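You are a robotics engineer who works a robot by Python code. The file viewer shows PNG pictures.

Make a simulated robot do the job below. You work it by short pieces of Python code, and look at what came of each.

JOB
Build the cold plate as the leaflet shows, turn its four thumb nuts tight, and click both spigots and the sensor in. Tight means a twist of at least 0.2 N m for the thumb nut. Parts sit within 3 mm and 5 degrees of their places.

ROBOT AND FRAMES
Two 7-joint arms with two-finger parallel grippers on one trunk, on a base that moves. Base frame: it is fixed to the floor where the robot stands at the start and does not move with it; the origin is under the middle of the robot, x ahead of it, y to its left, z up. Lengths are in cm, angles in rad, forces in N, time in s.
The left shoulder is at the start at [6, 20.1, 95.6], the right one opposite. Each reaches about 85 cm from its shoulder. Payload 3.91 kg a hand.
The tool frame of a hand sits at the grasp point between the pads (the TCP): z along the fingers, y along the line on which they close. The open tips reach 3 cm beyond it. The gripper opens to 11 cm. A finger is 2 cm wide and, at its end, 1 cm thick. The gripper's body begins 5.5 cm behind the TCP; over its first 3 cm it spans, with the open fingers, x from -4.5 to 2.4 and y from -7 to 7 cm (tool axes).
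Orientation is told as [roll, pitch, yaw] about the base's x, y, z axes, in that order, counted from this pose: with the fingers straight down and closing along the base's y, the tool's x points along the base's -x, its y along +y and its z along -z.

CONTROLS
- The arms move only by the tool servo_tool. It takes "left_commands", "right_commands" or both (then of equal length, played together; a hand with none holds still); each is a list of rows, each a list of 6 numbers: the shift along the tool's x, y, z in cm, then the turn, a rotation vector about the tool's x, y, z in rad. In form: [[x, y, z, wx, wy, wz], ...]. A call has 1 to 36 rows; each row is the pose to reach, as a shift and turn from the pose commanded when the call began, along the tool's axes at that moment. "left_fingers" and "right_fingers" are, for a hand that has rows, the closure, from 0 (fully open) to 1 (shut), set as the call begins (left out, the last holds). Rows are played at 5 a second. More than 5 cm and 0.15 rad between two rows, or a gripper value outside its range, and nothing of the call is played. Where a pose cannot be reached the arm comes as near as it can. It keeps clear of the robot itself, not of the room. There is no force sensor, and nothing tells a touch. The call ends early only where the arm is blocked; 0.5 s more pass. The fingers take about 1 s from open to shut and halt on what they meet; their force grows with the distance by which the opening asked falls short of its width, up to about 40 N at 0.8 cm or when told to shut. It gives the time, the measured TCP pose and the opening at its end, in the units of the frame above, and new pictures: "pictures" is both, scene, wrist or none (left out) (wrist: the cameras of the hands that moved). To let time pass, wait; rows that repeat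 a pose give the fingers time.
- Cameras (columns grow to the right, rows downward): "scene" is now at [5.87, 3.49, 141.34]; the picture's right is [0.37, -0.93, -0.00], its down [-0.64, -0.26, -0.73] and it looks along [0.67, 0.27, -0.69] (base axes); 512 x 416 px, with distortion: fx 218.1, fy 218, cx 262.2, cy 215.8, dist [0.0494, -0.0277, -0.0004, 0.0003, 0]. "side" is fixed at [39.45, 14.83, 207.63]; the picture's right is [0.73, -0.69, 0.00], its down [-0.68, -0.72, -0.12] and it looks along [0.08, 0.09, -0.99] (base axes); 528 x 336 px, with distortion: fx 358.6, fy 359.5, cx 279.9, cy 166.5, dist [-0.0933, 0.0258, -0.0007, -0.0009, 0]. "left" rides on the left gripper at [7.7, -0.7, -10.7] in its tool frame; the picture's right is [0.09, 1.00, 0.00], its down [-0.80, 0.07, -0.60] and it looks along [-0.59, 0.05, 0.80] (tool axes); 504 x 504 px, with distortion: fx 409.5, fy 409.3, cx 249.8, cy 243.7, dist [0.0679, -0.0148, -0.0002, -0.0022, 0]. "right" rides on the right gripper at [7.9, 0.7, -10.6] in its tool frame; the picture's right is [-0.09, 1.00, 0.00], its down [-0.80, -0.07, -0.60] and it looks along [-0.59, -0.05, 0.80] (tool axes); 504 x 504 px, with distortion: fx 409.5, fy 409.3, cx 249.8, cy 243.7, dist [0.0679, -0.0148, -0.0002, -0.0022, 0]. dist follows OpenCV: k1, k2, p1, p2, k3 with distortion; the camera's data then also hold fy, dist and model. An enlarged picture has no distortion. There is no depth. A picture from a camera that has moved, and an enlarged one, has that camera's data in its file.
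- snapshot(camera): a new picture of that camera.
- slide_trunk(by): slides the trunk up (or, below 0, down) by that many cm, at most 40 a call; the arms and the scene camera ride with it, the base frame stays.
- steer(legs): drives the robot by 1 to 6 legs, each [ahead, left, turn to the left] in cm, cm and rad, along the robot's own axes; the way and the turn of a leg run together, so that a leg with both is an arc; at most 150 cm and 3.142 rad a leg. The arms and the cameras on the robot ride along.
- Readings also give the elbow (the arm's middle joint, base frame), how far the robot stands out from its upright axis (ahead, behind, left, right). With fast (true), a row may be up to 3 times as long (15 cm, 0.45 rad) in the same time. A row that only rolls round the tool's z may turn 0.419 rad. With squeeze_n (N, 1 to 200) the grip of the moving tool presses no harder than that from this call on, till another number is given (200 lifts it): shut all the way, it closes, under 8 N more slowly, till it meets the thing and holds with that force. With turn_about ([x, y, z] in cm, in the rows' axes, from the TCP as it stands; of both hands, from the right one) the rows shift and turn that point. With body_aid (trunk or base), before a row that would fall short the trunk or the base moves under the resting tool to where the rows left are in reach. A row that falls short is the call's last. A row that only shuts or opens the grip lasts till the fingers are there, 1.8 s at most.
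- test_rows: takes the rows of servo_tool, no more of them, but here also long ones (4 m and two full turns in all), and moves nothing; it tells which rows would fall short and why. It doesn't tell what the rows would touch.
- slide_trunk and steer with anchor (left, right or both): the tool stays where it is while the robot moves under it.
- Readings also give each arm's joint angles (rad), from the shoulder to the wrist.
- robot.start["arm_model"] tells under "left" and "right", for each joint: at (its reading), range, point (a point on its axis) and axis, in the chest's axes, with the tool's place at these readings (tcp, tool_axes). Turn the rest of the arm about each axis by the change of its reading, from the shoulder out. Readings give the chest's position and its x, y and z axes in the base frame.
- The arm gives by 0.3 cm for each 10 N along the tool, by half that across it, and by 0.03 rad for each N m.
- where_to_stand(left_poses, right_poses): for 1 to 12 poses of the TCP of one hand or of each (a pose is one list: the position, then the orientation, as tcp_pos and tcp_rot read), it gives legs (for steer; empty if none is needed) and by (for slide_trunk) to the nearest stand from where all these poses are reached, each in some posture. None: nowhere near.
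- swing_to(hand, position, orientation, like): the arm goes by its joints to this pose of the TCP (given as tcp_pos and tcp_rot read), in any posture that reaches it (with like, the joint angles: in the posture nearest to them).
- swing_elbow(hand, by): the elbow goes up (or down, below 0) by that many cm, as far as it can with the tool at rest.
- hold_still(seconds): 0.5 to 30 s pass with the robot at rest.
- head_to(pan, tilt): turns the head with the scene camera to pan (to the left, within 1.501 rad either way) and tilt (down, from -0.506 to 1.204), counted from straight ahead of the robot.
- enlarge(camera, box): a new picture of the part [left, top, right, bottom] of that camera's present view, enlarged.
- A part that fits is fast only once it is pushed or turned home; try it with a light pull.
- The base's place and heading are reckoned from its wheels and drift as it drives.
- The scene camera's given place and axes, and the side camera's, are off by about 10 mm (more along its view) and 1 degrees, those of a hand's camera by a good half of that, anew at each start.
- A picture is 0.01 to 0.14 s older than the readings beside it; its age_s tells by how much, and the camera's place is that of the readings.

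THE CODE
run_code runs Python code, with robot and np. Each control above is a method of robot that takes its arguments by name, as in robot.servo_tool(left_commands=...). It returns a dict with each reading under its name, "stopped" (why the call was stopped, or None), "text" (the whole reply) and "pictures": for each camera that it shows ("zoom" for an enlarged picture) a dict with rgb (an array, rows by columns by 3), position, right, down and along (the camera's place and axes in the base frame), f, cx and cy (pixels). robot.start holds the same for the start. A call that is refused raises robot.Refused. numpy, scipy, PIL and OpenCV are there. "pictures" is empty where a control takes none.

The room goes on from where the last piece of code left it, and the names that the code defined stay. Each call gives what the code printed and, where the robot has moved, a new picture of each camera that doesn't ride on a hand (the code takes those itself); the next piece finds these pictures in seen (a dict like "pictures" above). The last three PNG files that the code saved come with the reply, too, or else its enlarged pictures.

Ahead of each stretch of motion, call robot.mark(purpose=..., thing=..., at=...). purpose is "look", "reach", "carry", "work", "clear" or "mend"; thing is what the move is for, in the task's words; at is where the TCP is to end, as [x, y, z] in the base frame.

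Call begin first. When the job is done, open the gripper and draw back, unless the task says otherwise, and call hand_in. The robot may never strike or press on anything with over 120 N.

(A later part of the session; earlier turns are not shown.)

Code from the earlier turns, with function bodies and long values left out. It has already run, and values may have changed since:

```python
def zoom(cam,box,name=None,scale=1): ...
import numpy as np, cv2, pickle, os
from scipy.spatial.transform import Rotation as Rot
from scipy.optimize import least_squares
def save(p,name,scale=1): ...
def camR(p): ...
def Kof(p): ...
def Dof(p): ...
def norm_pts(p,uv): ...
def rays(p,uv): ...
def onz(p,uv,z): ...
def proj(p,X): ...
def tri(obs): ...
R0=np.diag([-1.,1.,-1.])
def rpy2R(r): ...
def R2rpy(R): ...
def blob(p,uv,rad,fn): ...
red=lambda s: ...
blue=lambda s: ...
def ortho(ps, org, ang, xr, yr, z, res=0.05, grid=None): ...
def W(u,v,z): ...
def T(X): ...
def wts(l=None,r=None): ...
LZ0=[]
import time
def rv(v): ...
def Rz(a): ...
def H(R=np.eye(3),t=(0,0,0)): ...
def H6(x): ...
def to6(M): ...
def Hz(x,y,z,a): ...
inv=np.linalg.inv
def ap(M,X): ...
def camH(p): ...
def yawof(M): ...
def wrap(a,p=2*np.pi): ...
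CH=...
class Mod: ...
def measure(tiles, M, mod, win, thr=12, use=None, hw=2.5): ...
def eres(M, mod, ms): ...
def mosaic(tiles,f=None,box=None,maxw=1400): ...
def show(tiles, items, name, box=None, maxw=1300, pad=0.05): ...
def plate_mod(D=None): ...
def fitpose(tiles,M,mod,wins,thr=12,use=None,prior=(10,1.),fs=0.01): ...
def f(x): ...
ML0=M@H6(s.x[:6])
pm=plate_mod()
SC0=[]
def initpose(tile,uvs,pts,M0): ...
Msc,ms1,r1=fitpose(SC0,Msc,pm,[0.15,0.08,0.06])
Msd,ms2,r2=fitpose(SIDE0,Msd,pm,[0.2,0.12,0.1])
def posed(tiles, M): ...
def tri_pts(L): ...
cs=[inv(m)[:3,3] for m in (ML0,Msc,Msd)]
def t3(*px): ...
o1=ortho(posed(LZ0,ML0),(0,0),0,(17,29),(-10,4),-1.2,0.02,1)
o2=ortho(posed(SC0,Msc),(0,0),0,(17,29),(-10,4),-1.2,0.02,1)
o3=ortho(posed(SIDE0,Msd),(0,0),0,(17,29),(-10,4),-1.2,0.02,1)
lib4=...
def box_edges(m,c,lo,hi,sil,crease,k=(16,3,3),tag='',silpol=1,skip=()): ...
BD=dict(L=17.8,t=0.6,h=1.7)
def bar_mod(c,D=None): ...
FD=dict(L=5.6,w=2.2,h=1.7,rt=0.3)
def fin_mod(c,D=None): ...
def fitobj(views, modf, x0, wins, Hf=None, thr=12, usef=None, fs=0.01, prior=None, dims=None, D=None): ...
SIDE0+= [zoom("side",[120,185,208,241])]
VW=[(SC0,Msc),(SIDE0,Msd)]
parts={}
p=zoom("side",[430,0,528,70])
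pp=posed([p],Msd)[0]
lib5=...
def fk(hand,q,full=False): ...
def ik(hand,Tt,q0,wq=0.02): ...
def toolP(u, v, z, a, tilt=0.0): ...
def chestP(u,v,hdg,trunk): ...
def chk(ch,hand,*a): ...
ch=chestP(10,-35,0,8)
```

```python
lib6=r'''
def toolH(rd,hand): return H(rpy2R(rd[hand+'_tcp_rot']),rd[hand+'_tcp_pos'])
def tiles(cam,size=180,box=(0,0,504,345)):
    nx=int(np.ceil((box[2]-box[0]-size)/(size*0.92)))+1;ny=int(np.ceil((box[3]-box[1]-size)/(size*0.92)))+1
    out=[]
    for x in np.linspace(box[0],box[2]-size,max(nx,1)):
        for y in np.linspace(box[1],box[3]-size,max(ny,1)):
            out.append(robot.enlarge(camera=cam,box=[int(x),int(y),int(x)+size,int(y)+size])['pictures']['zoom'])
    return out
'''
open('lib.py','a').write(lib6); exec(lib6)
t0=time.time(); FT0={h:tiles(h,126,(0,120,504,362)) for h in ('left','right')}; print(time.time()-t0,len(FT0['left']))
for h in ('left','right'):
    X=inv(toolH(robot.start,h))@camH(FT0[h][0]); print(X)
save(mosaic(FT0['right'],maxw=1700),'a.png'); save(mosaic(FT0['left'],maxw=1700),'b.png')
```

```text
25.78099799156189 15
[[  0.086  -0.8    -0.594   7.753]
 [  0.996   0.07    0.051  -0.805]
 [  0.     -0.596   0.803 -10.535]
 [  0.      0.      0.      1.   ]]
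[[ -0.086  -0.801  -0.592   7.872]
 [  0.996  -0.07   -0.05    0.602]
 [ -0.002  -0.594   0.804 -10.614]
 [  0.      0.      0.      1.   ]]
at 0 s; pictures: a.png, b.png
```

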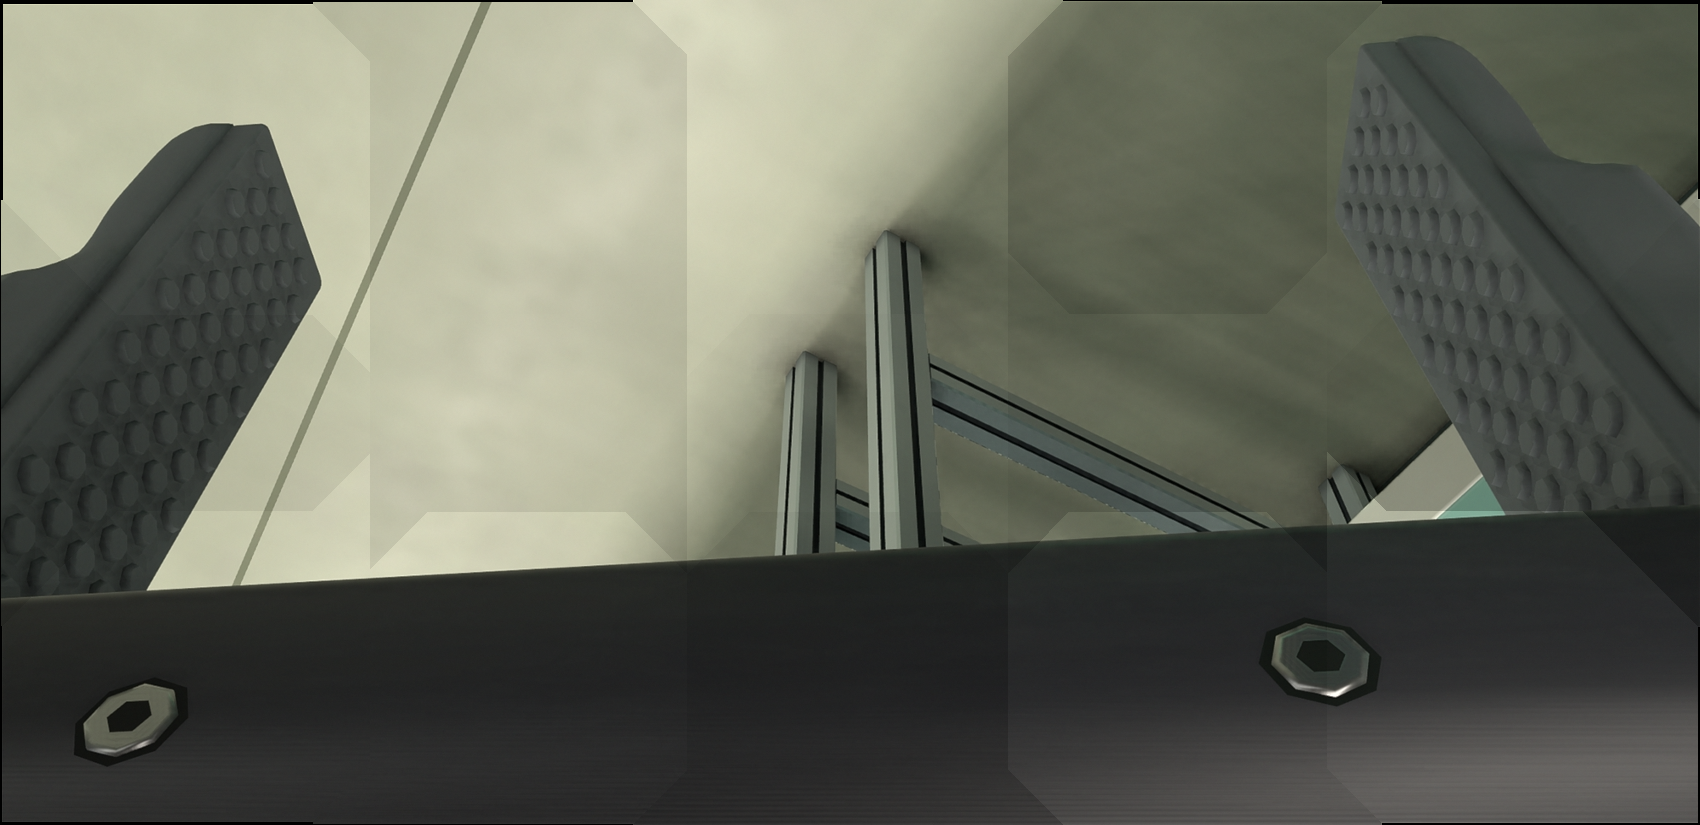

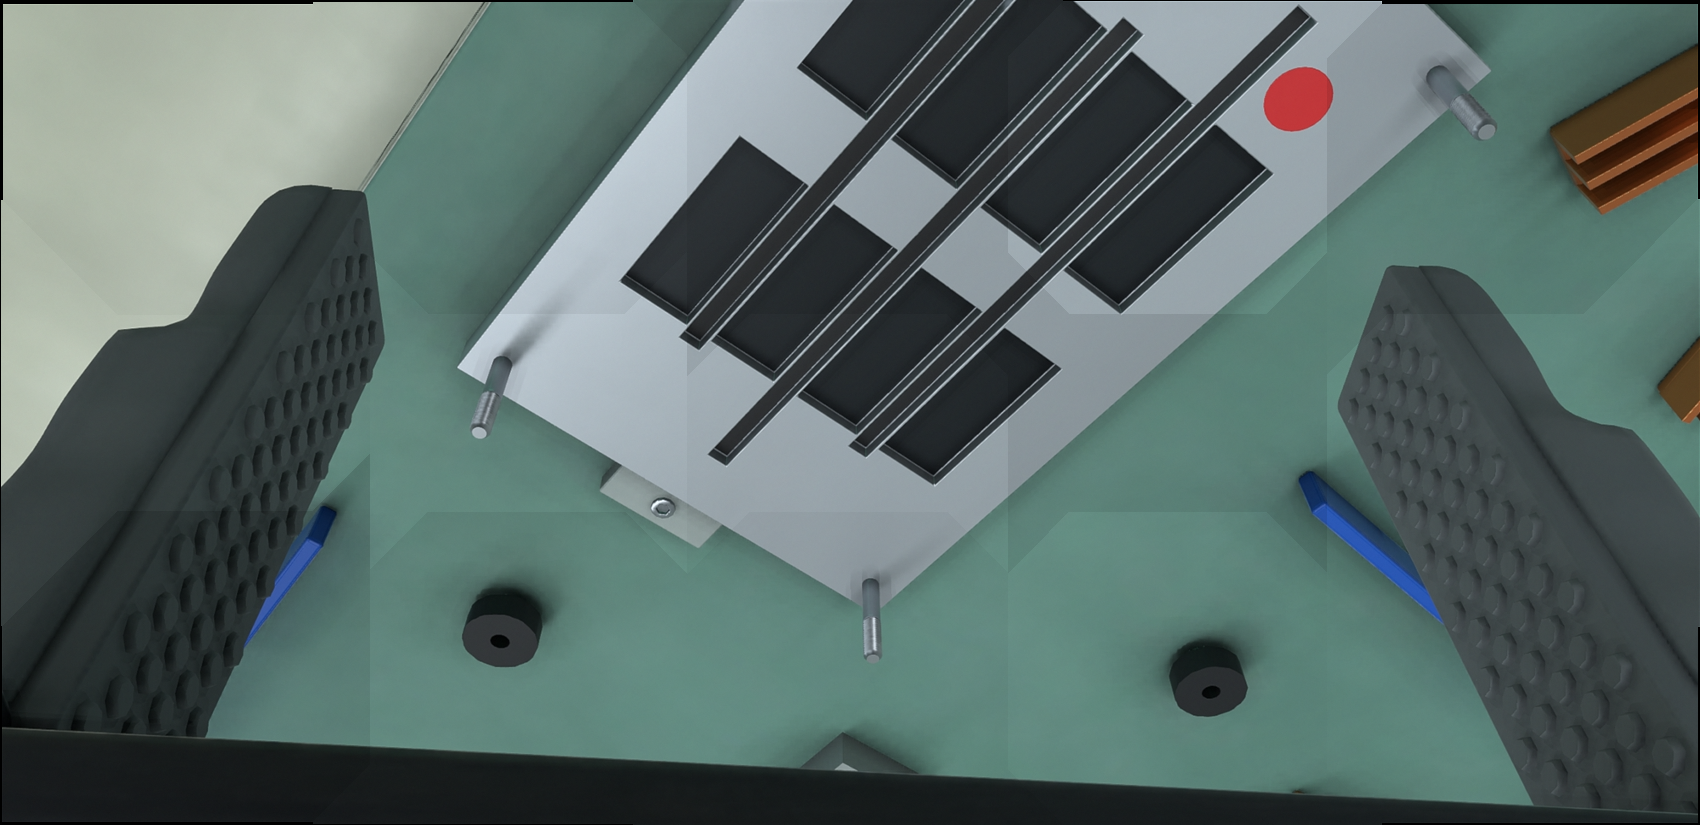

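```python
lib7=r'''
GD=dict(w=0.95,w2=1.0,gap=11.0)
def finger_mod(c,D=None):
    D=D or GD;m=Mod();g=D['gap']/2;w=D['w'];w2=D['w2']
    for s in(-1,1):
        m.seg((-w,s*g,3),(w,s*g,3),(0,-s,1),'g',12,'tip',-1,0.1)
        m.seg((-w,s*g,3),(-w2,s*g,-0.5),(-1,-s,0),'g',16,'far',-1,0.06)
        m.seg((w,s*(g+0.08),3),(w,s*(g+0.3),3),(1,0,1),'g',4,'near',-1,0.05)
    return m.done()
'''
open('lib.py','a').write(lib7); exec(lib7)
XN={}
for h,pos,s in (('left',[7.7,-0.7,-10.7],1),('right',[7.9,0.7,-10.6],-1)):
    X=inv(toolH(robot.start,h))@camH(FT0[h][0]); X[:3,3]=pos; XN[h]=X
pts=dict(left=[(366,192),(385,343),(1386,266),(1338,407)],right=[(268,125),(322,284),(1361,44),(1338,217)])
P3=np.array([(0.95,-5.5,3),(-0.95,-5.5,3),(0.95,5.5,3),(-0.95,5.5,3)])
XC={}
for h in XN:
    mo=mosaic(FT0[h],maxw=1700); n=norm_pts(mo,pts[h])
    def g(x):
        Pc=ap(inv(XN[h]@H6(x)),P3); return np.r_[(Pc[:,:2]/Pc[:,2:]-n).ravel()*16/0.02,x[:3]/0.5,x[3:]/0.009]
    s=least_squares(g,np.zeros(6)); XC[h]=XN[h]@H6(s.x); print(h,s.x,s.fun[:8]*0.02,XC[h][:3,3])
mss={h:measure(FT0[h],inv(XC[h]),finger_mod(0),0.1,8) for h in XN}
def g(x):
    D=dict(w=x[12],w2=x[13],gap=11.0);m=finger_mod(0,D);r=[]
    for i,h in enumerate(XN):
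        d=x[6*i:6*i+6]; r+= [eres(inv(XN[h]@H6(d)),m,mss[h])/0.01,d[:3]/0.5,d[3:]/0.009]
    return np.concatenate(r)
s=least_squares(g,np.r_[np.zeros(12),0.95,1.0]); s=least_squares(g,s.x,loss='soft_l1'); print(s.x, np.median(abs(s.fun))*0.01)
GD.update(w=s.x[12],w2=s.x[13])
for i,h in enumerate(XN): XC[h]=XN[h]@H6(s.x[6*i:6*i+6]); print(XC[h])
print(to6(toolH(robot.start,'left')@XC['left']@ML0))
show(FT0['left'],[(inv(XC['left']),finger_mod(0),mss['left'])],'a.png','auto',1500)
```

```text
left [-0.32  -0.588  0.028  0.005 -0.003  0.004] [-0.005  0.     0.006 -0.001  0.013  0.    -0.015  0.   ] [  8.125  -1.058 -10.327]
right [ 0.27   0.864  1.052 -0.002  0.    -0.009] [-0.007 -0.002  0.01   0.008  0.012  0.004 -0.016 -0.009] [  6.562   0.856 -10.268]
[-0.286 -0.574  0.027  0.005 -0.005  0.005  0.517  0.831  1.159 -0.004 -0.016 -0.014  0.949  1.025] 0.002096155790308825
[[  0.08   -0.803  -0.591   8.118]
 [  0.997   0.065   0.046  -1.023]
 [  0.001  -0.592   0.806 -10.336]
 [  0.      0.      0.      1.   ]]
[[ -0.085  -0.8    -0.594   6.503]
 [  0.996  -0.056  -0.066   1.099]
 [  0.019  -0.597   0.802 -10.162]
 [  0.      0.      0.      1.   ]]
[49.971 23.496 83.194 -0.007  0.    -0.6  ]
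at 0 s; pictures: a.png
```

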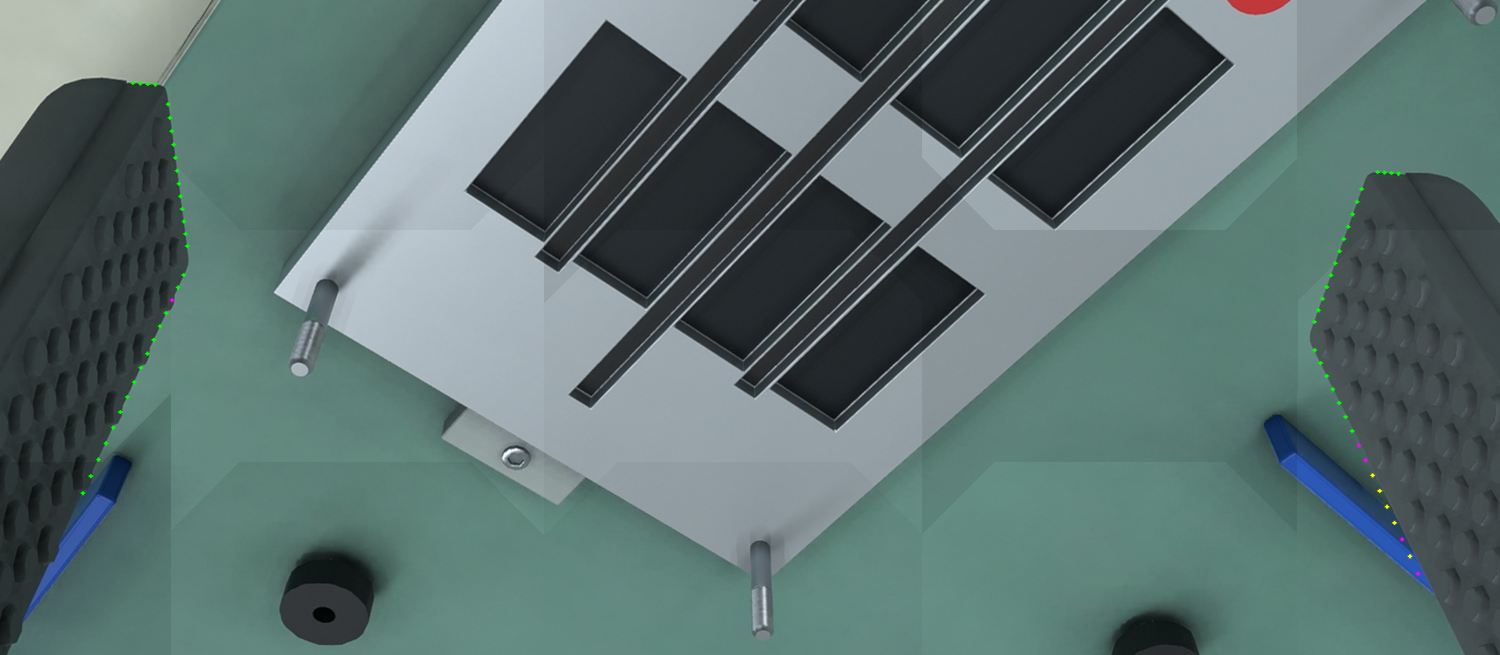

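```python
PW=Hz(49.97,23.5,83.19,-0.6)     # plate in the base frame (as reckoned)
XS=inv(camH(SC0[0]))@PW@inv(Msc)   # scene camera mount correction
ZT=-1.27
last=robot.start
def baseP(rd): x,y,a=rd['robot x, y, heading']; return inv(PW)@Hz(x,y,0,a)
def arc_leg(rd,u,v,hdg):
    D=inv(baseP(rd))@Hz(u,v,-PW[2,3],np.pi/2+hdg); th=yawof(D); k=1 if abs(th)<1e-6 else (th/2)/np.sin(th/2)
    d=Rz(-th/2)@D[:3,3]*k; return [round(float(d[0]),2),round(float(d[1]),2),round(float(th),4)]
def mark(p,thing,Xp): robot.mark(purpose=p,thing=thing,at=[round(float(v),1) for v in ap(PW,np.array(Xp)[:3])])
print(to6(baseP(last))); leg=arc_leg(last,-29.5,-32,-0.17); print(leg)
mark('reach','far bar of the cold plate',(-16,38.7,2.0))
last=robot.slide_trunk(by=19)
last=robot.steer(legs=[leg]); print(last['text']); print(to6(baseP(last)))
```

```text
[-27.753 -47.896 -83.19    0.      0.      0.6  ]
[12.78, 10.33, 0.8008]
clock: 5.4
left_tcp_pos: [20.77, 56.65, 126.39]
left_tcp_rot: [-0.001, 0.002, 0.798]
left_finger_gap: 11.02
left_joint angles: [-0.265, 0.124, 0.056, 1.545, -0.339, 1.588, 0.335]
left_elbow: [-7.33, 42.85, 146.47]
right_tcp_pos: [49.93, 27.91, 126.49]
right_tcp_rot: [0.0, 0.002, 0.796]
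right_finger_gap: 11.01
right_joint angles: [-0.183, 0.117, 0.14, 1.548, -0.347, 1.593, 0.335]
right_elbow: [36.87, -0.42, 146.07]
trunk travel left (down, up): [-58.9, 0.1]
robot x, y, heading: [7.69, 14.4, 0.796]
stands out: [44.4, 28.7, 37.7, 38.2]
chest position: [7.75, 14.11, 114.56]
chest axes: [[0.6979, 0.7162, -0.0011], [-0.7162, 0.6979, 0.0003], [0.001, 0.0006, 1.0]]
head pan, tilt: [0.382, 0.756]
[-29.757 -31.384 -83.19    0.      0.      1.396]
at 5 s; pictures: scene, side
```

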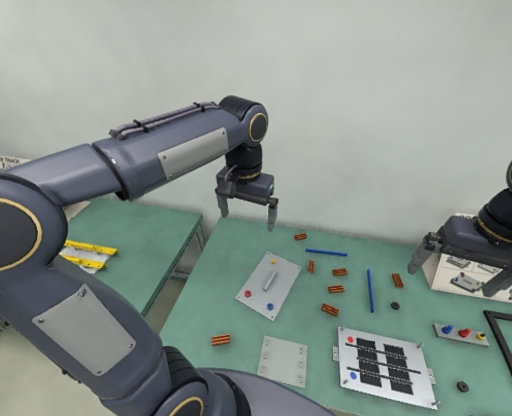

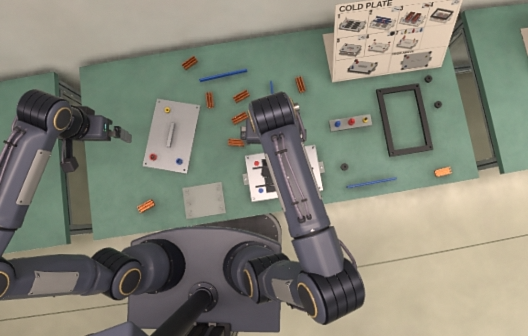

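```python
lib8=r'''
def cover(cam,Xp,Mpc,size,pad=6):
    # enlarged pictures of a fixed camera that cover the plate-frame points Xp (Mpc: plate->camera)
    p0=dict(robot.start['pictures'][cam],position=np.zeros(3),right=np.eye(3)[0],down=np.eye(3)[1],along=np.eye(3)[2])
    uv=proj(p0,ap(Mpc,Xp));h,w=p0['rgb'].shape[:2];sx,sy=size,int(size*h/w)
    lo=np.maximum(uv.min(0)-pad,0);hi=np.minimum(uv.max(0)+pad,[w,h]);out=[]
    def st(a,b,s,m):
        if b-a<=s: return [min(max((a+b-s)/2,0),m-s)]
        return np.linspace(a,b-s,int(np.ceil((b-a-s)/(s*0.9)))+1)
    for x in st(lo[0],hi[0],sx,w):
        for y in st(lo[1],hi[1],sy,h):
            out.append(robot.enlarge(camera=cam,box=[int(x),int(y),int(x)+sx,int(y)+sy])['pictures']['zoom'])
    return out
def coarse(tiles,M,mod,rng=1.5,step=0.1,yaws=(0,),sub=1):
    # search the in-plane shift/turn that puts the model's edges on the picture's edges
    Pc=ap(M,mod.P);n=Pc[:,:2]/Pc[:,2:];d=np.median(Pc[:,2]);pad=(rng+1)/d*1.3
    box=[max(n[:,0].min()-pad,-1.3),max(n[:,1].min()-pad,-1.3),min(n[:,0].max()+pad,1.3),min(n[:,1].max()+pad,1.3)]
    mo=mosaic(tiles,f=d/step*1.5,box=box);im=cv2.GaussianBlur(mo['rgb'].astype(np.float32),(0,0),0.9)
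    chs=np.array(mod.ch)[::sub];F={c:CH[c](im).astype(np.float32) for c in set(chs)}
    g=np.arange(-rng,rng+1e-6,step);G=np.stack(np.meshgrid(g,g,[0]),-1).reshape(-1,3);best=(-1e9,)
    N=mod.N[::sub]/np.linalg.norm(mod.N[::sub],axis=1,keepdims=True);pol=mod.pol[::sub]
    for a in yaws:
        val=[]
        for s in(-1,1):
            X=((mod.P[::sub]+s*N*step*1.2)@Rz(a).T)[None]+G[:,None];Pc=ap(M,X);uv=(Pc[...,:2]/Pc[...,2:]*mo['f']+[mo['cx'],mo['cy']]).astype(np.float32)
            v=np.zeros(uv.shape[:2],np.float32)
            for c in F:
                k=chs==c;v[:,k]=cv2.remap(F[c],np.ascontiguousarray(uv[:,k,0]),np.ascontiguousarray(uv[:,k,1]),cv2.INTER_LINEAR)
            val.append(v)
        dv=val[0]-val[1];dv=np.where(pol==0,np.abs(dv)*0.5,dv*pol);sc=np.clip(dv,-50,50).mean(1);k=sc.argmax()
        if sc[k]>best[0]: best=(sc[k],G[k],a)
    return Hz(*best[1],best[2]),best[0]
'''
open('lib.py','a').write(lib8); exec(lib8)
def scene_locate(pic,rng=2.0):
    M=inv(camH(pic)@XS)@PW
    ts=cover('scene',pm.P,M,60,12)
    Dh,sc=coarse(ts,M,pm,rng,0.15,np.arange(-0.04,0.041,0.01),2)
    M2,ms,rr=fitpose(ts,M@Dh,pm,[0.2,0.1,0.07]); Pn=camH(pic)@XS@M2
    print('coarse',to6(Dh),sc,'n',len(rr),np.median(abs(rr)),'plate',to6(Pn))
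    return Pn,ts,M2
Pn,ts,M2=scene_locate(seen['scene'])
PW=Hz(Pn[0,3],Pn[1,3],PW[2,3],yawof(Pn)); print(to6(baseP(last)))
SIDE1=cover('side',[(-52,-14,0),(0,38,0),(-52,38,0)],Msd,88)
save(ortho(posed(SIDE1,Msd),(0,0),0,(-54,-8),(-22,38),ZT,0.05,5),'a.png')
```

```text
coarse [ 0.25 -0.05  0.    0.    0.    0.  ] 36.22476480521408 n 508 0.011631483550989986 plate [50.07  23.428 83.382 -0.    -0.002 -0.601]
[-29.855 -31.404 -83.19    0.      0.      1.397]
at 5 s; pictures: a.png
```

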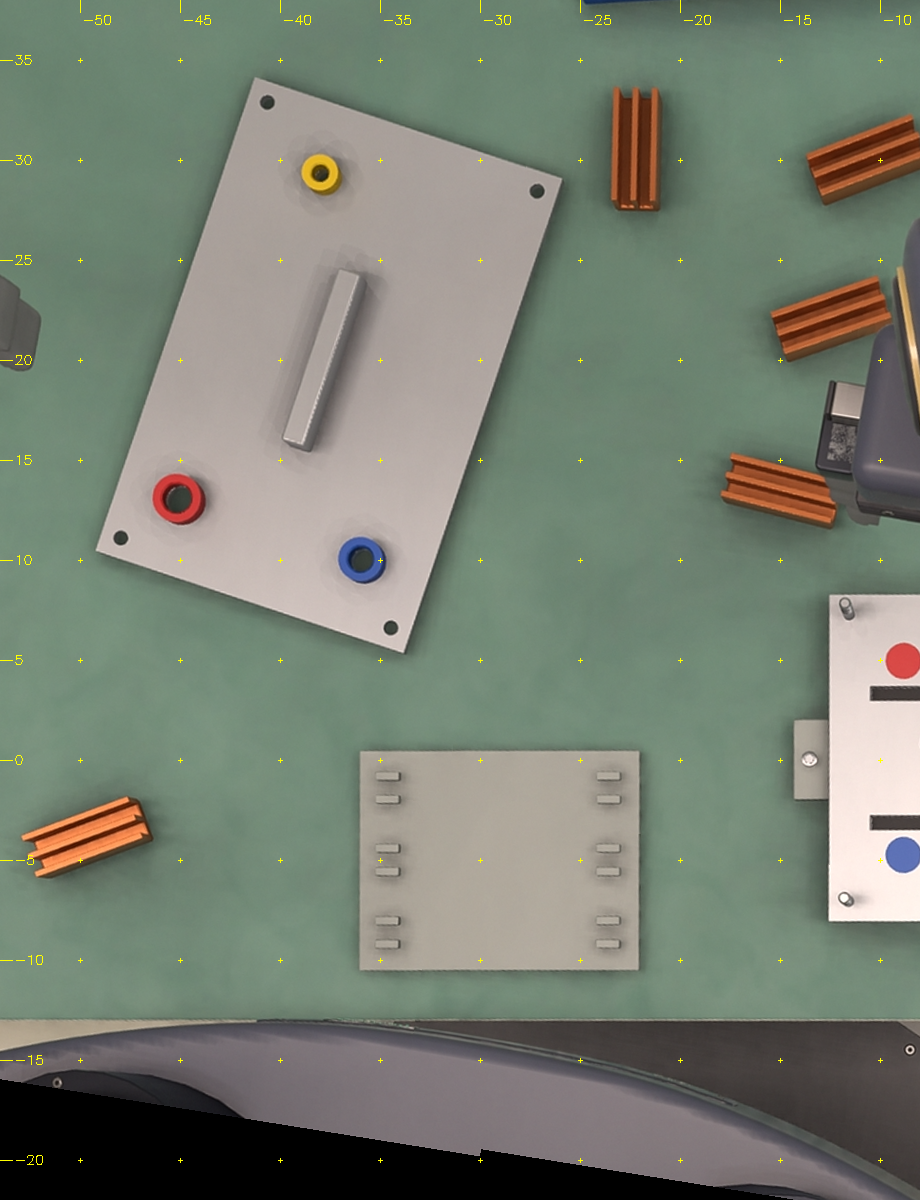

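```python
lib9=r'''
def p2H(p):
    p=list(p)+[0,0]
    return H(Rz(p[3]+np.pi/2)@R0@rv([p[4],p[5],0]),p[:3])
def H2p(M,aref):
    Q=R0.T@Rz(-aref-np.pi/2)@M[:3,:3];a=aref
    for i in range(4):
        w=Rot.from_matrix(R0.T@Rz(-a-np.pi/2)@M[:3,:3]).as_rotvec();a-=w[2]
    w=Rot.from_matrix(R0.T@Rz(-a-np.pi/2)@M[:3,:3]).as_rotvec()
    return np.r_[M[:3,3],a,w[:2]]
def plan(p0,wps,acc=45.,wmax=0.66):
    # wps: (pose, speed cm/s, blend radius); returns poses at 5 Hz
    P=[np.array(p0,float)]+[np.r_[w[0],np.zeros(6)][:6].astype(float) for w in wps]
    V=[w[1] for w in wps];Bl=[w[2] if len(w)>2 else 3 for w in wps]
    def ln(d): return max(np.linalg.norm(d[:3]),np.linalg.norm(d[3:])*20,1e-9)
    pts=[P[0]];vs=[V[0]]
    def add(q,v):
        if ln(q-pts[-1])>1e-6: pts.append(q);vs.append(v)
    for i in range(1,len(P)):
        d=P[i]-P[i-1];L=ln(d)
        if i<len(P)-1:
            d2=P[i+1]-P[i];L2=ln(d2);r1=min(Bl[i-1],L*(0.5 if i>1 else 0.8));r2=min(Bl[i-1],L2*(0.5 if i<len(P)-2 else 0.8))
            A=P[i]-d*r1/L;B=P[i]+d2*r2/L2
        else: A=P[i]
        s=pts[-1].copy()
        for f in np.linspace(0,1,max(int(ln(A-s)/0.05),12)+1)[1:]: add(s+(A-s)*f,V[i-1])
        if i<len(P)-1:
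            for f in np.linspace(0,1,41)[1:]: add((1-f)**2*A+2*f*(1-f)*P[i]+f*f*B,V[i-1]*(1-f)+V[i]*f)
    if len(pts)<3: return [P[-1]]
    pts=np.array(pts);d=np.diff(pts,axis=0);ds=np.array([ln(x) for x in d]);w=np.linalg.norm(d[:,3:],axis=1)
    v=np.array(vs,float);v[1:]=np.minimum(v[1:],wmax*ds/(w+1e-12));v[0]=v[-1]=0
    for i in range(1,len(v)): v[i]=min(v[i],np.sqrt(v[i-1]**2+2*acc*ds[i-1]))
    for i in range(len(v)-2,-1,-1): v[i]=min(v[i],np.sqrt(v[i+1]**2+2*acc*0.7*ds[i]))
    t=np.r_[0,np.cumsum(2*ds/(v[1:]+v[:-1]))];n=max(1,int(np.ceil(t[-1]/0.2-0.05)))
    tt=np.linspace(0,t[-1],n+1)[1:]
    return list(np.stack([np.interp(tt,t,pts[:,k]) for k in range(6)],1))
def rows_of(p0,ps):
    I=inv(p2H(p0));return [[round(float(x),4) for x in to6(I@p2H(p))] for p in ps]
def closure(gap): return float(np.clip(1-gap/11.0,0,1))
def readP(h,rd=None):
    rd=rd or last;return H2p(inv(PW)@toolH(rd,h),est[h][3])
def run(left=None,right=None,lg=None,rg=None,test=False,quiet=False,**kw):
    # left/right: lists of poses at 5 Hz; lg/rg: finger gap in cm
    global last
    ps={h:list(p) for h,p in(('left',left),('right',right)) if p is not None}
    n=max(len(p) for p in ps.values())
    for h in ps: ps[h]+=[ps[h][-1]]*(n-len(ps[h]))
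    k=0
    while k<n:
        e=min(n,k+36)
        for h in ps:
            while abs(ps[h][e-1][3]-est[h][3])>3.1 and not kw.get('_long'): e-=1
        a={h+'_commands':rows_of(est[h],ps[h][k:e]) for h in ps}
        if test:
            t=robot.test_rows(**a);print('test:',t['text']);return t
        if k==0:
            if lg is not None: a['left_fingers']=closure(lg)
            if rg is not None: a['right_fingers']=closure(rg)
        last=robot.servo_tool(**a,**{q:v for q,v in kw.items() if q[0]!='_'})
        for h in ps: est[h]=np.array(ps[h][e-1])
        if last['stopped']:
            print('STOPPED',last['text']);raise RuntimeError('stopped')
        k=e
    if not quiet:
        for h in ps: print(h,'t=%.1f'%last['clock'],'aim',est[h][:4],'read-aim',readP(h)-est[h],'gap',last[h+'_finger_gap'],'q',last[h+'_joint angles'],'chest z',last['chest position'][2])
    return last
def pl(h,*wps,**kw): return plan(est[h],wps,**kw)
def hold(h,n): return [est[h].copy()]*n
'''
open('lib.py','a').write(lib9); exec(lib9)
leg=arc_leg(last,-28.2,-22.7,-0.174); leg[2]=0.0; leg[1]=0.0; print(leg)
last=robot.steer(legs=[leg]); print(last['text']); print(to6(baseP(last)))
est={h:H2p(inv(PW)@toolH(last,h),0) for h in('left','right')}; print(est)
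A=parts['A']
pa=pl('right',([A[0],A[1],13,A[3]+np.pi/2],20))
print(len(pa)); run(right=pa+plan(pa[-1],[([A[0],A[1],2.4,A[3]+np.pi/2],20)]),test=True)
F=parts['F1']
pf=pl('left',([F[0],F[1],11,F[3]],20)); run(left=pf+plan(pf[-1],[([F[0],F[1],2.4,F[3]],20)]),test=True)
```

```text
[8.86, 0.0, 0.0]
clock: 7.1
left_tcp_pos: [26.91, 62.9, 126.45]
left_tcp_rot: [-0.001, 0.002, 0.798]
left_finger_gap: 11.02
left_joint angles: [-0.265, 0.124, 0.056, 1.543, -0.339, 1.588, 0.335]
left_elbow: [-1.26, 48.61, 146.39]
right_tcp_pos: [56.09, 34.27, 126.49]
right_tcp_rot: [0.0, 0.002, 0.796]
right_finger_gap: 11.01
right_joint angles: [-0.183, 0.117, 0.14, 1.548, -0.347, 1.593, 0.335]
right_elbow: [42.74, 5.68, 146.24]
trunk travel left (down, up): [-58.9, 0.1]
robot x, y, heading: [13.79, 20.82, 0.793]
stands out: [44.4, 28.7, 37.8, 38.2]
chest position: [13.64, 20.56, 114.53]
chest axes: [[0.6987, 0.7154, -0.001], [-0.7154, 0.6987, 0.0], [0.0007, 0.0007, 1.0]]
head pan, tilt: [0.382, 0.756]
[-28.452 -22.66  -83.19    0.      0.      1.394]
{'left': array([-41.417,  19.468,  43.26 ,  -0.172,   0.001,   0.002]), 'right': array([-1.162, 12.346, 43.3  , -0.174,  0.   ,  0.002])}
16
test: every row is in reach
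test: every row is in reach
at 7 s; pictures: scene, side
```

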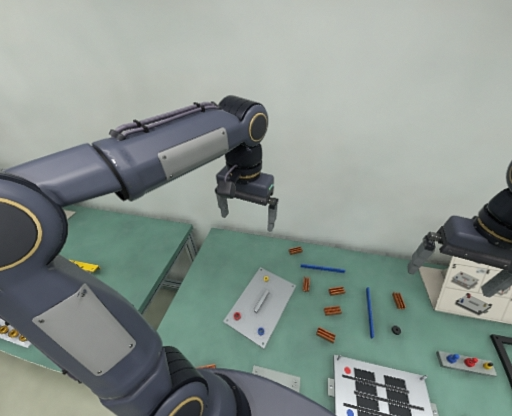

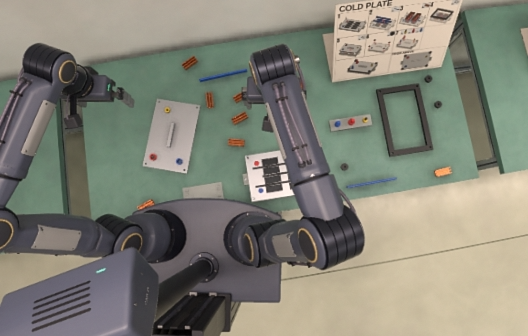

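```python
lib10=r'''
def merge(L):
    m=Mod()
    for Hm,q,pre in L:
        m.P+=list(ap(Hm,q.P));m.T+=list(q.T@Hm[:3,:3].T);m.N+=list(q.N@Hm[:3,:3].T);m.ch+=list(q.ch);m.pol+=list(q.pol);m.tag+=[pre+t for t in q.tag]
    return m.done()
def subset(q,k):
    m=Mod();m.P=q.P[k];m.T=q.T[k];m.N=q.N[k];m.ch=list(np.array(q.ch)[k]);m.pol=q.pol[k];m.tag=q.tag[k];return m
def hidden(P,c,boxes):
    out=np.zeros(len(P),bool)
    for Hm,lo,hi in boxes:
        I=inv(Hm);p=ap(I,P);d=ap(I,c)-p;d=np.where(abs(d)<1e-9,1e-9,d)
        t1=(np.array(lo)-p)/d;t2=(np.array(hi)-p)/d
        tn=np.minimum(t1,t2).max(1);tf=np.maximum(t1,t2).min(1)
        out|=(tf>np.maximum(tn,0)+1e-6)&(tn<1)
    return out
def hand_boxes(Ht,gap,m=0.08):
    g=gap/2;B=[(Ht,(-4.6,-7.2,-8.5),(2.55,7.2,-5.4))]
    for s in(-1,1):
        for z0,z1,t in((1.2,3+m,1.15),(-5.5,1.2,2.4)):
            y=sorted([s*(g-m),s*(g+t)]);B.append((Ht,(-1.05-m,y[0],z0),(1.05+m,y[1],z1)))
    return B
def part_box(nm,Hm,m=0.05):
    if nm[0]=='F': return (Hm,(-FD['L']/2-m,-FD['w']/2-m,0),(FD['L']/2+m,FD['w']/2+m,FD['h']+m))
    return (Hm,(-BD['L']/2-m,-BD['t']/2-m,0),(BD['L']/2+m,BD['t']/2+m,BD['h']+m))
def part_mod(nm): return fin_mod if nm[0]=='F' else bar_mod
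def inview(M,P,lim=(0.6,0.6)):
    Pc=ap(M,P);return (Pc[:,2]>1)&(abs(Pc[:,0])<lim[0]*Pc[:,2])&(abs(Pc[:,1])<lim[1]*Pc[:,2])
held={'left':None,'right':None}
def occluders(h=None,Ht=None,skip=()):
    B=[part_box(k,Hz(*v)) for k,v in parts.items() if k not in skip]
    for hh in('left','right'):
        T_=Ht if hh==h else p2H(est[hh])
        B+=hand_boxes(T_,last[hh+'_finger_gap'],0.08 if hh==h else 0.3)
        if held[hh] and held[hh][0] not in skip and held[hh][0][0] in 'ABCF': B.append(part_box(held[hh][0],T_@held[hh][1],0.12))
    return B
def world_mod(h,Ht,names=None,plate=True):
    Hc=Ht@XC[h];c=Hc[:3,3];L=[]
    if plate: L.append((np.eye(4),subset(pm,~hidden(pm.P,c,occluders(h,Ht))),'P.'))
    for k in (parts if names is None else names):
        Hm=Hz(*parts[k]);q=part_mod(k)(ap(inv(Hm),c),None)
        L.append((Hm,subset(q,~hidden(ap(Hm,q.P),c,occluders(h,Ht,(k,)))),k+'.'))
    m=merge(L);return subset(m,inview(inv(Hc),m.P))
VIEWS=[]
def locate(h,ts=None,names=None,plate=True,rng=0.6,prior=(0.5,0.01),wins=(0.15,0.08,0.05),size=180,upd=True,name=None,yaws=(-0.015,0,0.015),Ht=None):
    # the tool's pose in the plate frame from the hand camera
    ts=ts or tiles(h,size,(0,0,504,345 if h=='left' else 300))
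    Ht=p2H(est[h]) if Ht is None else Ht
    m=world_mod(h,Ht,names,plate);M=inv(Ht@XC[h])
    if rng:
        c=m.P.mean(0);Cc=H(t=c);mc=merge([(inv(Cc),m,'')])
        Dh,sc=coarse(ts,M@Cc,mc,rng,max(0.05,rng/14),yaws,max(1,len(m.P)//150));M=M@Cc@Dh@inv(Cc)
    T0=inv(M)@inv(XC[h]);x=np.zeros(6);Xi=inv(XC[h])
    for w in wins:
        m=world_mod(h,T0@H6(x),names,plate);ms=measure(ts,Xi@inv(T0@H6(x)),m,w,10)
        fs=max(0.008,w/6)
        x=least_squares(lambda x:np.r_[eres(Xi@inv(T0@H6(x)),m,ms),x[:3]/prior[0]*fs,x[3:]/prior[1]*fs],x,loss='cauchy',f_scale=fs).x
    Tn=T0@H6(x);M=Xi@inv(Tn);r=eres(M,m,ms);p=H2p(Tn,est[h][3])
    print(h,'seen',p,'seen-aim',p-est[h],'n %d/%d med %.3f'%(len(r),len(m.P),np.median(abs(r))))
    V=dict(h=h,ts=ts,M=M,T=Tn,aim=est[h].copy(),rd=last,PW=PW.copy(),mod=m,ms=ms,p=p,camnom=camH(ts[0]));VIEWS.append(V)
    if upd: est[h]=p
    if name: show(ts,[(M,m,ms)],name,maxw=1100)
    return V
'''
open('lib.py','a').write(lib10); exec(lib10)
BD.update(L=17.7,t=0.55,h=1.66); FD.update(L=5.57,w=2.19,h=1.66,rt=0.3)
for k in parts: parts[k][2]=ZT
V=locate('right',size=126,rng=1.5,wins=(0.3,0.15,0.08),upd=False,name='a.png')
mark('reach','far bar of the cold plate',(A[0],A[1],2.4))
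run(right=pa,rg=3.0)
V=locate('right',rng=1.2,upd=False,wins=(0.25,0.12,0.06),name='b.png')
```

```text
right seen [-0.94  12.27  43.474 -0.169 -0.013  0.004] seen-aim [ 0.222 -0.076  0.174  0.005 -0.013  0.002] n 573/593 med 0.005
right t=10.8 aim [-15.994  38.663  13.      1.633] read-aim [-0.026  0.052 -0.07   0.003  0.001 -0.001] gap 3.01 q [-0.183, 1.269, 0.337, 0.822, -0.689, 1.267, -1.223] chest z 114.55
right seen [-15.512  38.567  12.941   1.642  -0.021  -0.013] seen-aim [ 0.482 -0.096 -0.059  0.009 -0.021 -0.013] n 155/170 med 0.010
at 11 s; pictures: scene, side, a.png, b.png
```

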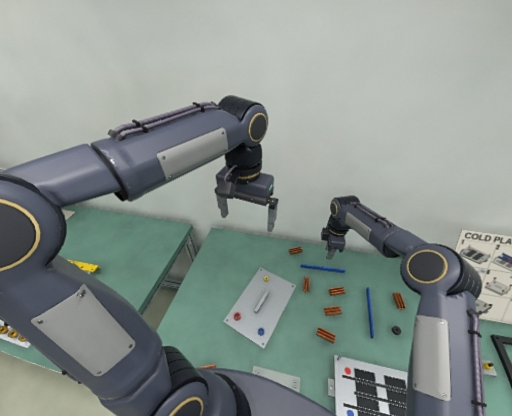

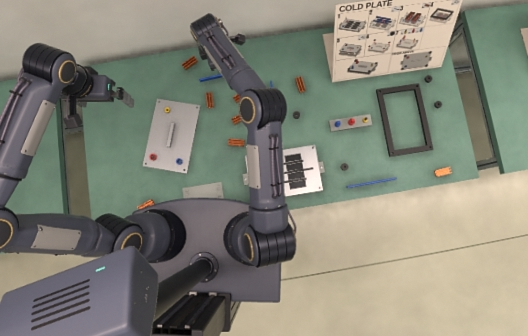

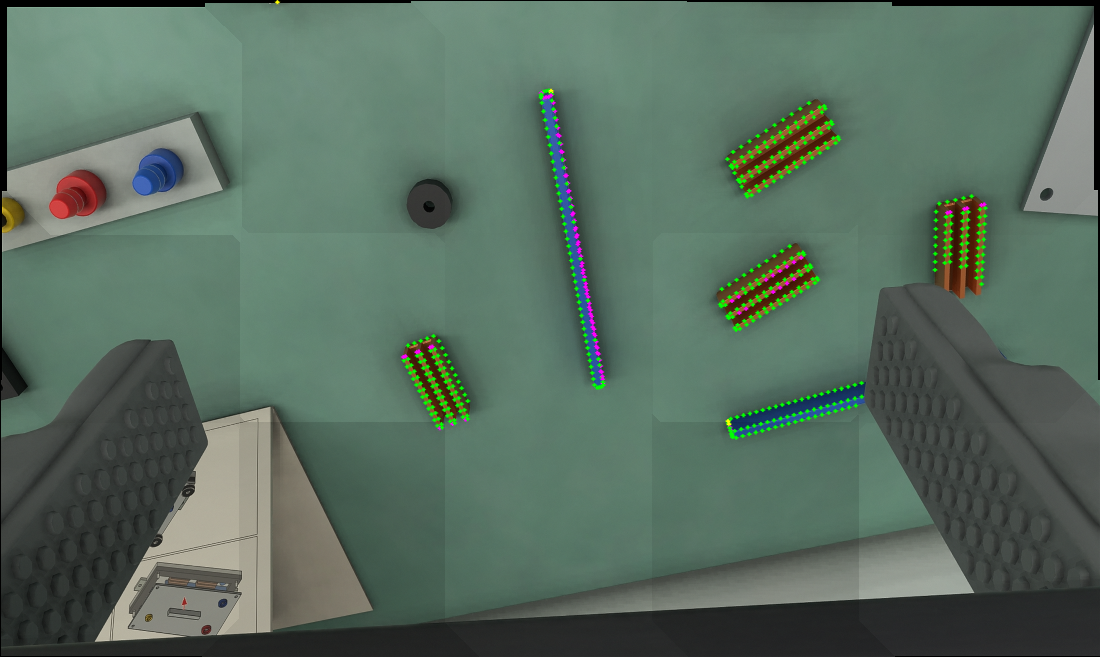

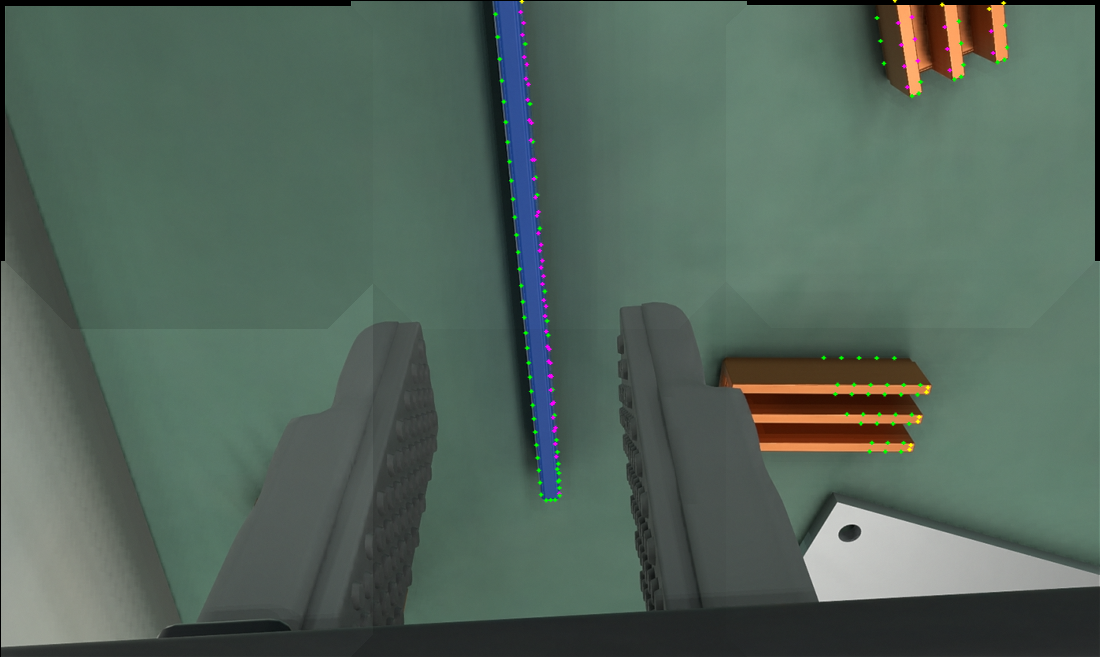

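```python
lib11=r'''
GD=dict(w=0.95,w2=1.02,dl=0.0)
def finger_mod(gap,D=None,far=True):
    D=D or GD;m=Mod();g=gap/2+D['dl'];w=D['w'];w2=D['w2']
    for s in(-1,1):
        m.seg((-w,s*g,3),(w,s*g,3),(0,-s,1),'g',12,'tip%+d'%s,-1,0.1)
        m.seg((-w,s*g,3),(-w2,s*g,-0.5),(-1,-s,0),'g',16,'far%+d'%s,-1,0.06)
        m.seg((w,s*(g+0.08),3),(w,s*(g+0.3),3),(1,0,1),'g',4,'near%+d'%s,-1,0.05)
    return m.done()
'''
open('lib.py','a').write(lib11); exec(lib11)
ts=tiles('right',100,(150,120,330,220))
m=finger_mod(3.01); ms=measure(ts,inv(XC['right']),m,0.12,8)
show(ts,[(inv(XC['right']),m,ms)],'a.png',maxw=1300)
print(np.c_[ms[0],eres(inv(XC['right']),m,ms)].T)
```

```text
[[ 0.     1.     2.     3.     4.     5.     6.     7.     8.     9.    10.    11.    12.    13.    14.    15.    16.    17.    18.    28.    29.    30.
  31.    32.    33.    34.    35.    36.    37.    38.    39.    40.    41.    42.    43.    44.    45.    46.    47.    48.    49.    50.    51.    60.
  61.    62.    63.   ]
 [-0.039 -0.045 -0.048 -0.038 -0.042 -0.046 -0.036 -0.037 -0.044 -0.035 -0.033 -0.041  0.052  0.035  0.008  0.046  0.045  0.027  0.    -0.001  0.001  0.001
   0.     0.007 -0.04  -0.043  0.01  -0.037 -0.039  0.011 -0.033 -0.037 -0.019  0.018  0.019  0.044 -0.012  0.025  0.032  0.032 -0.019  0.011  0.02   0.
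   0.     0.001  0.001]]
at 11 s; pictures: a.png
```

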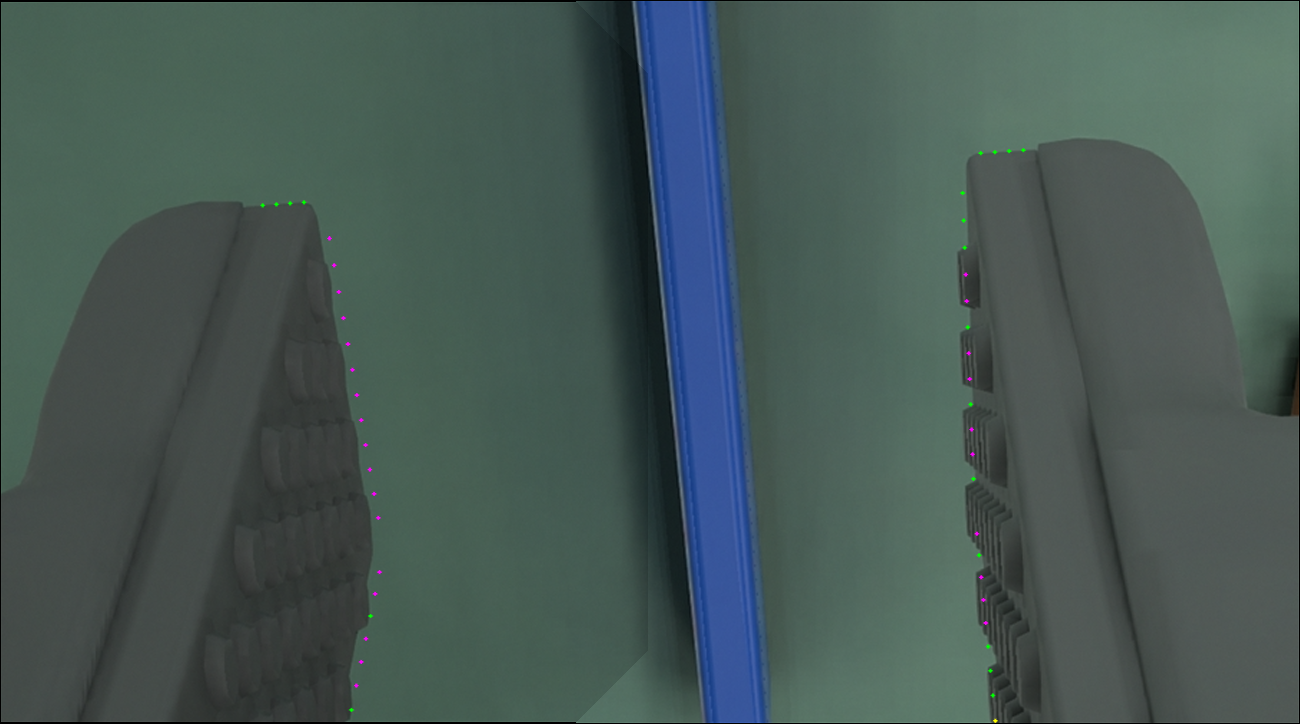

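```python
lib12=r'''
def view_cov(V,plate):
    M=V['M'];m=V['mod'];ms=V['ms'];r0=eres(M,m,ms);k=abs(r0)<0.03;Hc=inv(M);J=[]
    for i in range(6):
        d=np.zeros(6);d[i]=1e-4;J.append((eres(inv(Hc@H6(d)),m,ms)-r0)[k]/1e-4)
    J=np.array(J).T;sg=(0.008 if plate else 0.04)*np.sqrt(k.sum()/15)
    S=np.linalg.inv(J.T@J/sg**2+np.eye(6)*1e-2)
    return S
def calibrate(verbose=True):
    hs=('left','right');stands=sorted(set(V['stand'] for V in VIEWS if V.get('cal')))
    VV=[V for V in VIEWS if V.get('cal')]
    for V in VV:
        if 'S' not in V: V['S']=view_cov(V,V['cal']=='plate')
        # reading noise, expressed at the camera
        X=XN[V['h']];Ad=np.array([to6(inv(X)@H6(np.eye(6)[i]*1e-5)@X)/1e-5 for i in range(6)]).T
        V['Wt']=np.linalg.cholesky(inv(V['S']+Ad@np.diag([0.08]*3+[0.0025]*3)**2@Ad.T)).T
    def un(x):
        X={h:XN[h]@H6(x[6*i:6*i+6]) for i,h in enumerate(hs)};D=dict(w=x[12],w2=x[13],dl=x[14])
        P={s:Hz(x[16+3*i],x[17+3*i],x[15],x[18+3*i]) for i,s in enumerate(stands)};return X,D,P
    def g(x):
        X,D,P=un(x);r=[x[0:3]/0.7,x[3:6]/0.009,x[6:9]/0.7,x[9:12]/0.009]
        for h,gap,ms in FOBS:
            e=eres(inv(X[h]),finger_mod(gap,D),ms)/0.025;r.append(e/np.sqrt(1+abs(e)))
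        for V in VV:
            Hc=inv(P[V['stand']])@toolH(V['rd'],V['h'])@X[V['h']]
            r.append(V['Wt']@to6(V['M']@Hc))
        return np.concatenate(r)
    x0=np.r_[to6(inv(XN['left'])@XC['left']),to6(inv(XN['right'])@XC['right']),GD['w'],GD['w2'],GD['dl'],PW[2,3],np.concatenate([[PW[0,3],PW[1,3],yawof(PW)] for s in stands])]
    s=least_squares(g,x0);X,D,P=un(s.x);sd=np.sqrt(np.diag(inv(s.jac.T@s.jac)))
    if verbose:
        for i,h in enumerate(hs): print(h,s.x[6*i:6*i+6],'+-',sd[6*i:6*i+6],'pos',X[h][:3,3])
        print({k:round(v,3) for k,v in D.items()},{k:to6(v)[[0,1,2,5]] for k,v in P.items()})
        for V in VV[-verbose*6:]:
            a=H2p(inv(V['M'])@inv(X[V['h']]),V['aim'][3]);b=H2p(inv(P[V['stand']])@toolH(V['rd'],V['h']),V['aim'][3])
            print(' ',V['h'],V['cal'],a[:4],'seen-read',a-b)
    return X,D,P
'''
open('lib.py','a').write(lib12); exec(lib12)
k=np.isin(ms[0],list(range(12))+[28,29,30,31,60,61,62,63,34,37])
k2=np.isin(mss['left'][0],list(range(12))+list(range(28,44))+[60,61,62,63]+list(range(12,16))+list(range(44,48)))
k3=np.isin(mss['right'][0],list(range(12))+list(range(28,44))+[60,61,62,63]+list(range(12,28))+list(range(44,60)))
FOBS=[('left',11.01,(mss['left'][0][k2],mss['left'][1][k2])),('right',11.01,(mss['right'][0][k3],mss['right'][1][k3])),('right',3.01,(ms[0][k],ms[1][k]))]
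_,msL,_=fitpose(LZ0,ML0,pm,[0.04])
VIEWS.insert(0,dict(h='left',M=ML0,mod=pm,ms=msL,rd=robot.start,aim=np.r_[0,0,0,0.6-np.pi/2,0,0],stand=0,cal='plate'))
for V in VIEWS[1:]: V.update(stand=1,cal='parts')
X,D,P=calibrate(); XC.update(X); GD.update(D); PW=P[1]
est['right']=readP('right'); est['left']=readP('left')
V=locate('right',ts=VIEWS[-1]['ts'],rng=0.6,upd=False,prior=(0.3,0.002))
```

```text
left [-0.419 -0.599 -0.228  0.002  0.002  0.005] +- [0.054 0.044 0.049 0.003 0.003 0.001] pos [  8.278  -1.171 -10.526]
right [ 0.27   0.831  0.879 -0.007 -0.    -0.01 ] +- [0.049 0.047 0.047 0.003 0.003 0.001] pos [  6.69    0.866 -10.387]
{'w': np.float64(0.971), 'w2': np.float64(0.97), 'dl': np.float64(0.086)} {0: array([49.862, 23.645, 83.406, -0.596]), 1: array([50.04 , 23.778, 83.406, -0.6  ])}
  left plate [-6.614 -8.486 24.058 -0.973] seen-read [-0.003 -0.006 -0.046 -0.    -0.    -0.   ]
  right parts [-0.966 12.41  43.233 -0.175] seen-read [-0.034  0.334  0.148 -0.     0.001  0.006]
  right parts [-15.645  38.506  12.702   1.636] seen-read [ 0.127  0.052 -0.013  0.001 -0.008 -0.007]
right seen [-15.645  38.498  12.709   1.636  -0.006  -0.008] seen-aim [ 0.127  0.043 -0.006  0.001 -0.007 -0.007] n 141/170 med 0.008
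at 11 s; pictures: none, as the robot has not moved
```

```python
e=V['p'].copy(); e[4:]=readP('right')[4:]; est['right']=e
run(right=pl('right',([A[0],A[1],ZT+3.72,A[3]+np.pi/2],14)))
V=locate('right',rng=0.4,upd=False,prior=(0.3,0.003),name='a.png'); V.update(stand=1)
ts=cover('side',[(-26,37,0),(-6,41,0)],Msd,88); show(ts,[],'b.png',maxw=800)
```

```text
right t=13.1 aim [-15.994  38.663   2.45    1.633] read-aim [-0.27  -0.376  0.074  0.001  0.    -0.001] gap 3.01 q [-0.152, 1.447, 0.29, 0.778, -0.714, 1.117, -1.22] chest z 114.55
right seen [-43.673  36.763   3.528   1.633  -0.048  -0.   ] seen-aim [-27.679  -1.9     1.078  -0.     -0.048  -0.   ] n 69/115 med 0.000
at 13 s; pictures: scene, side, a.png, b.png
```

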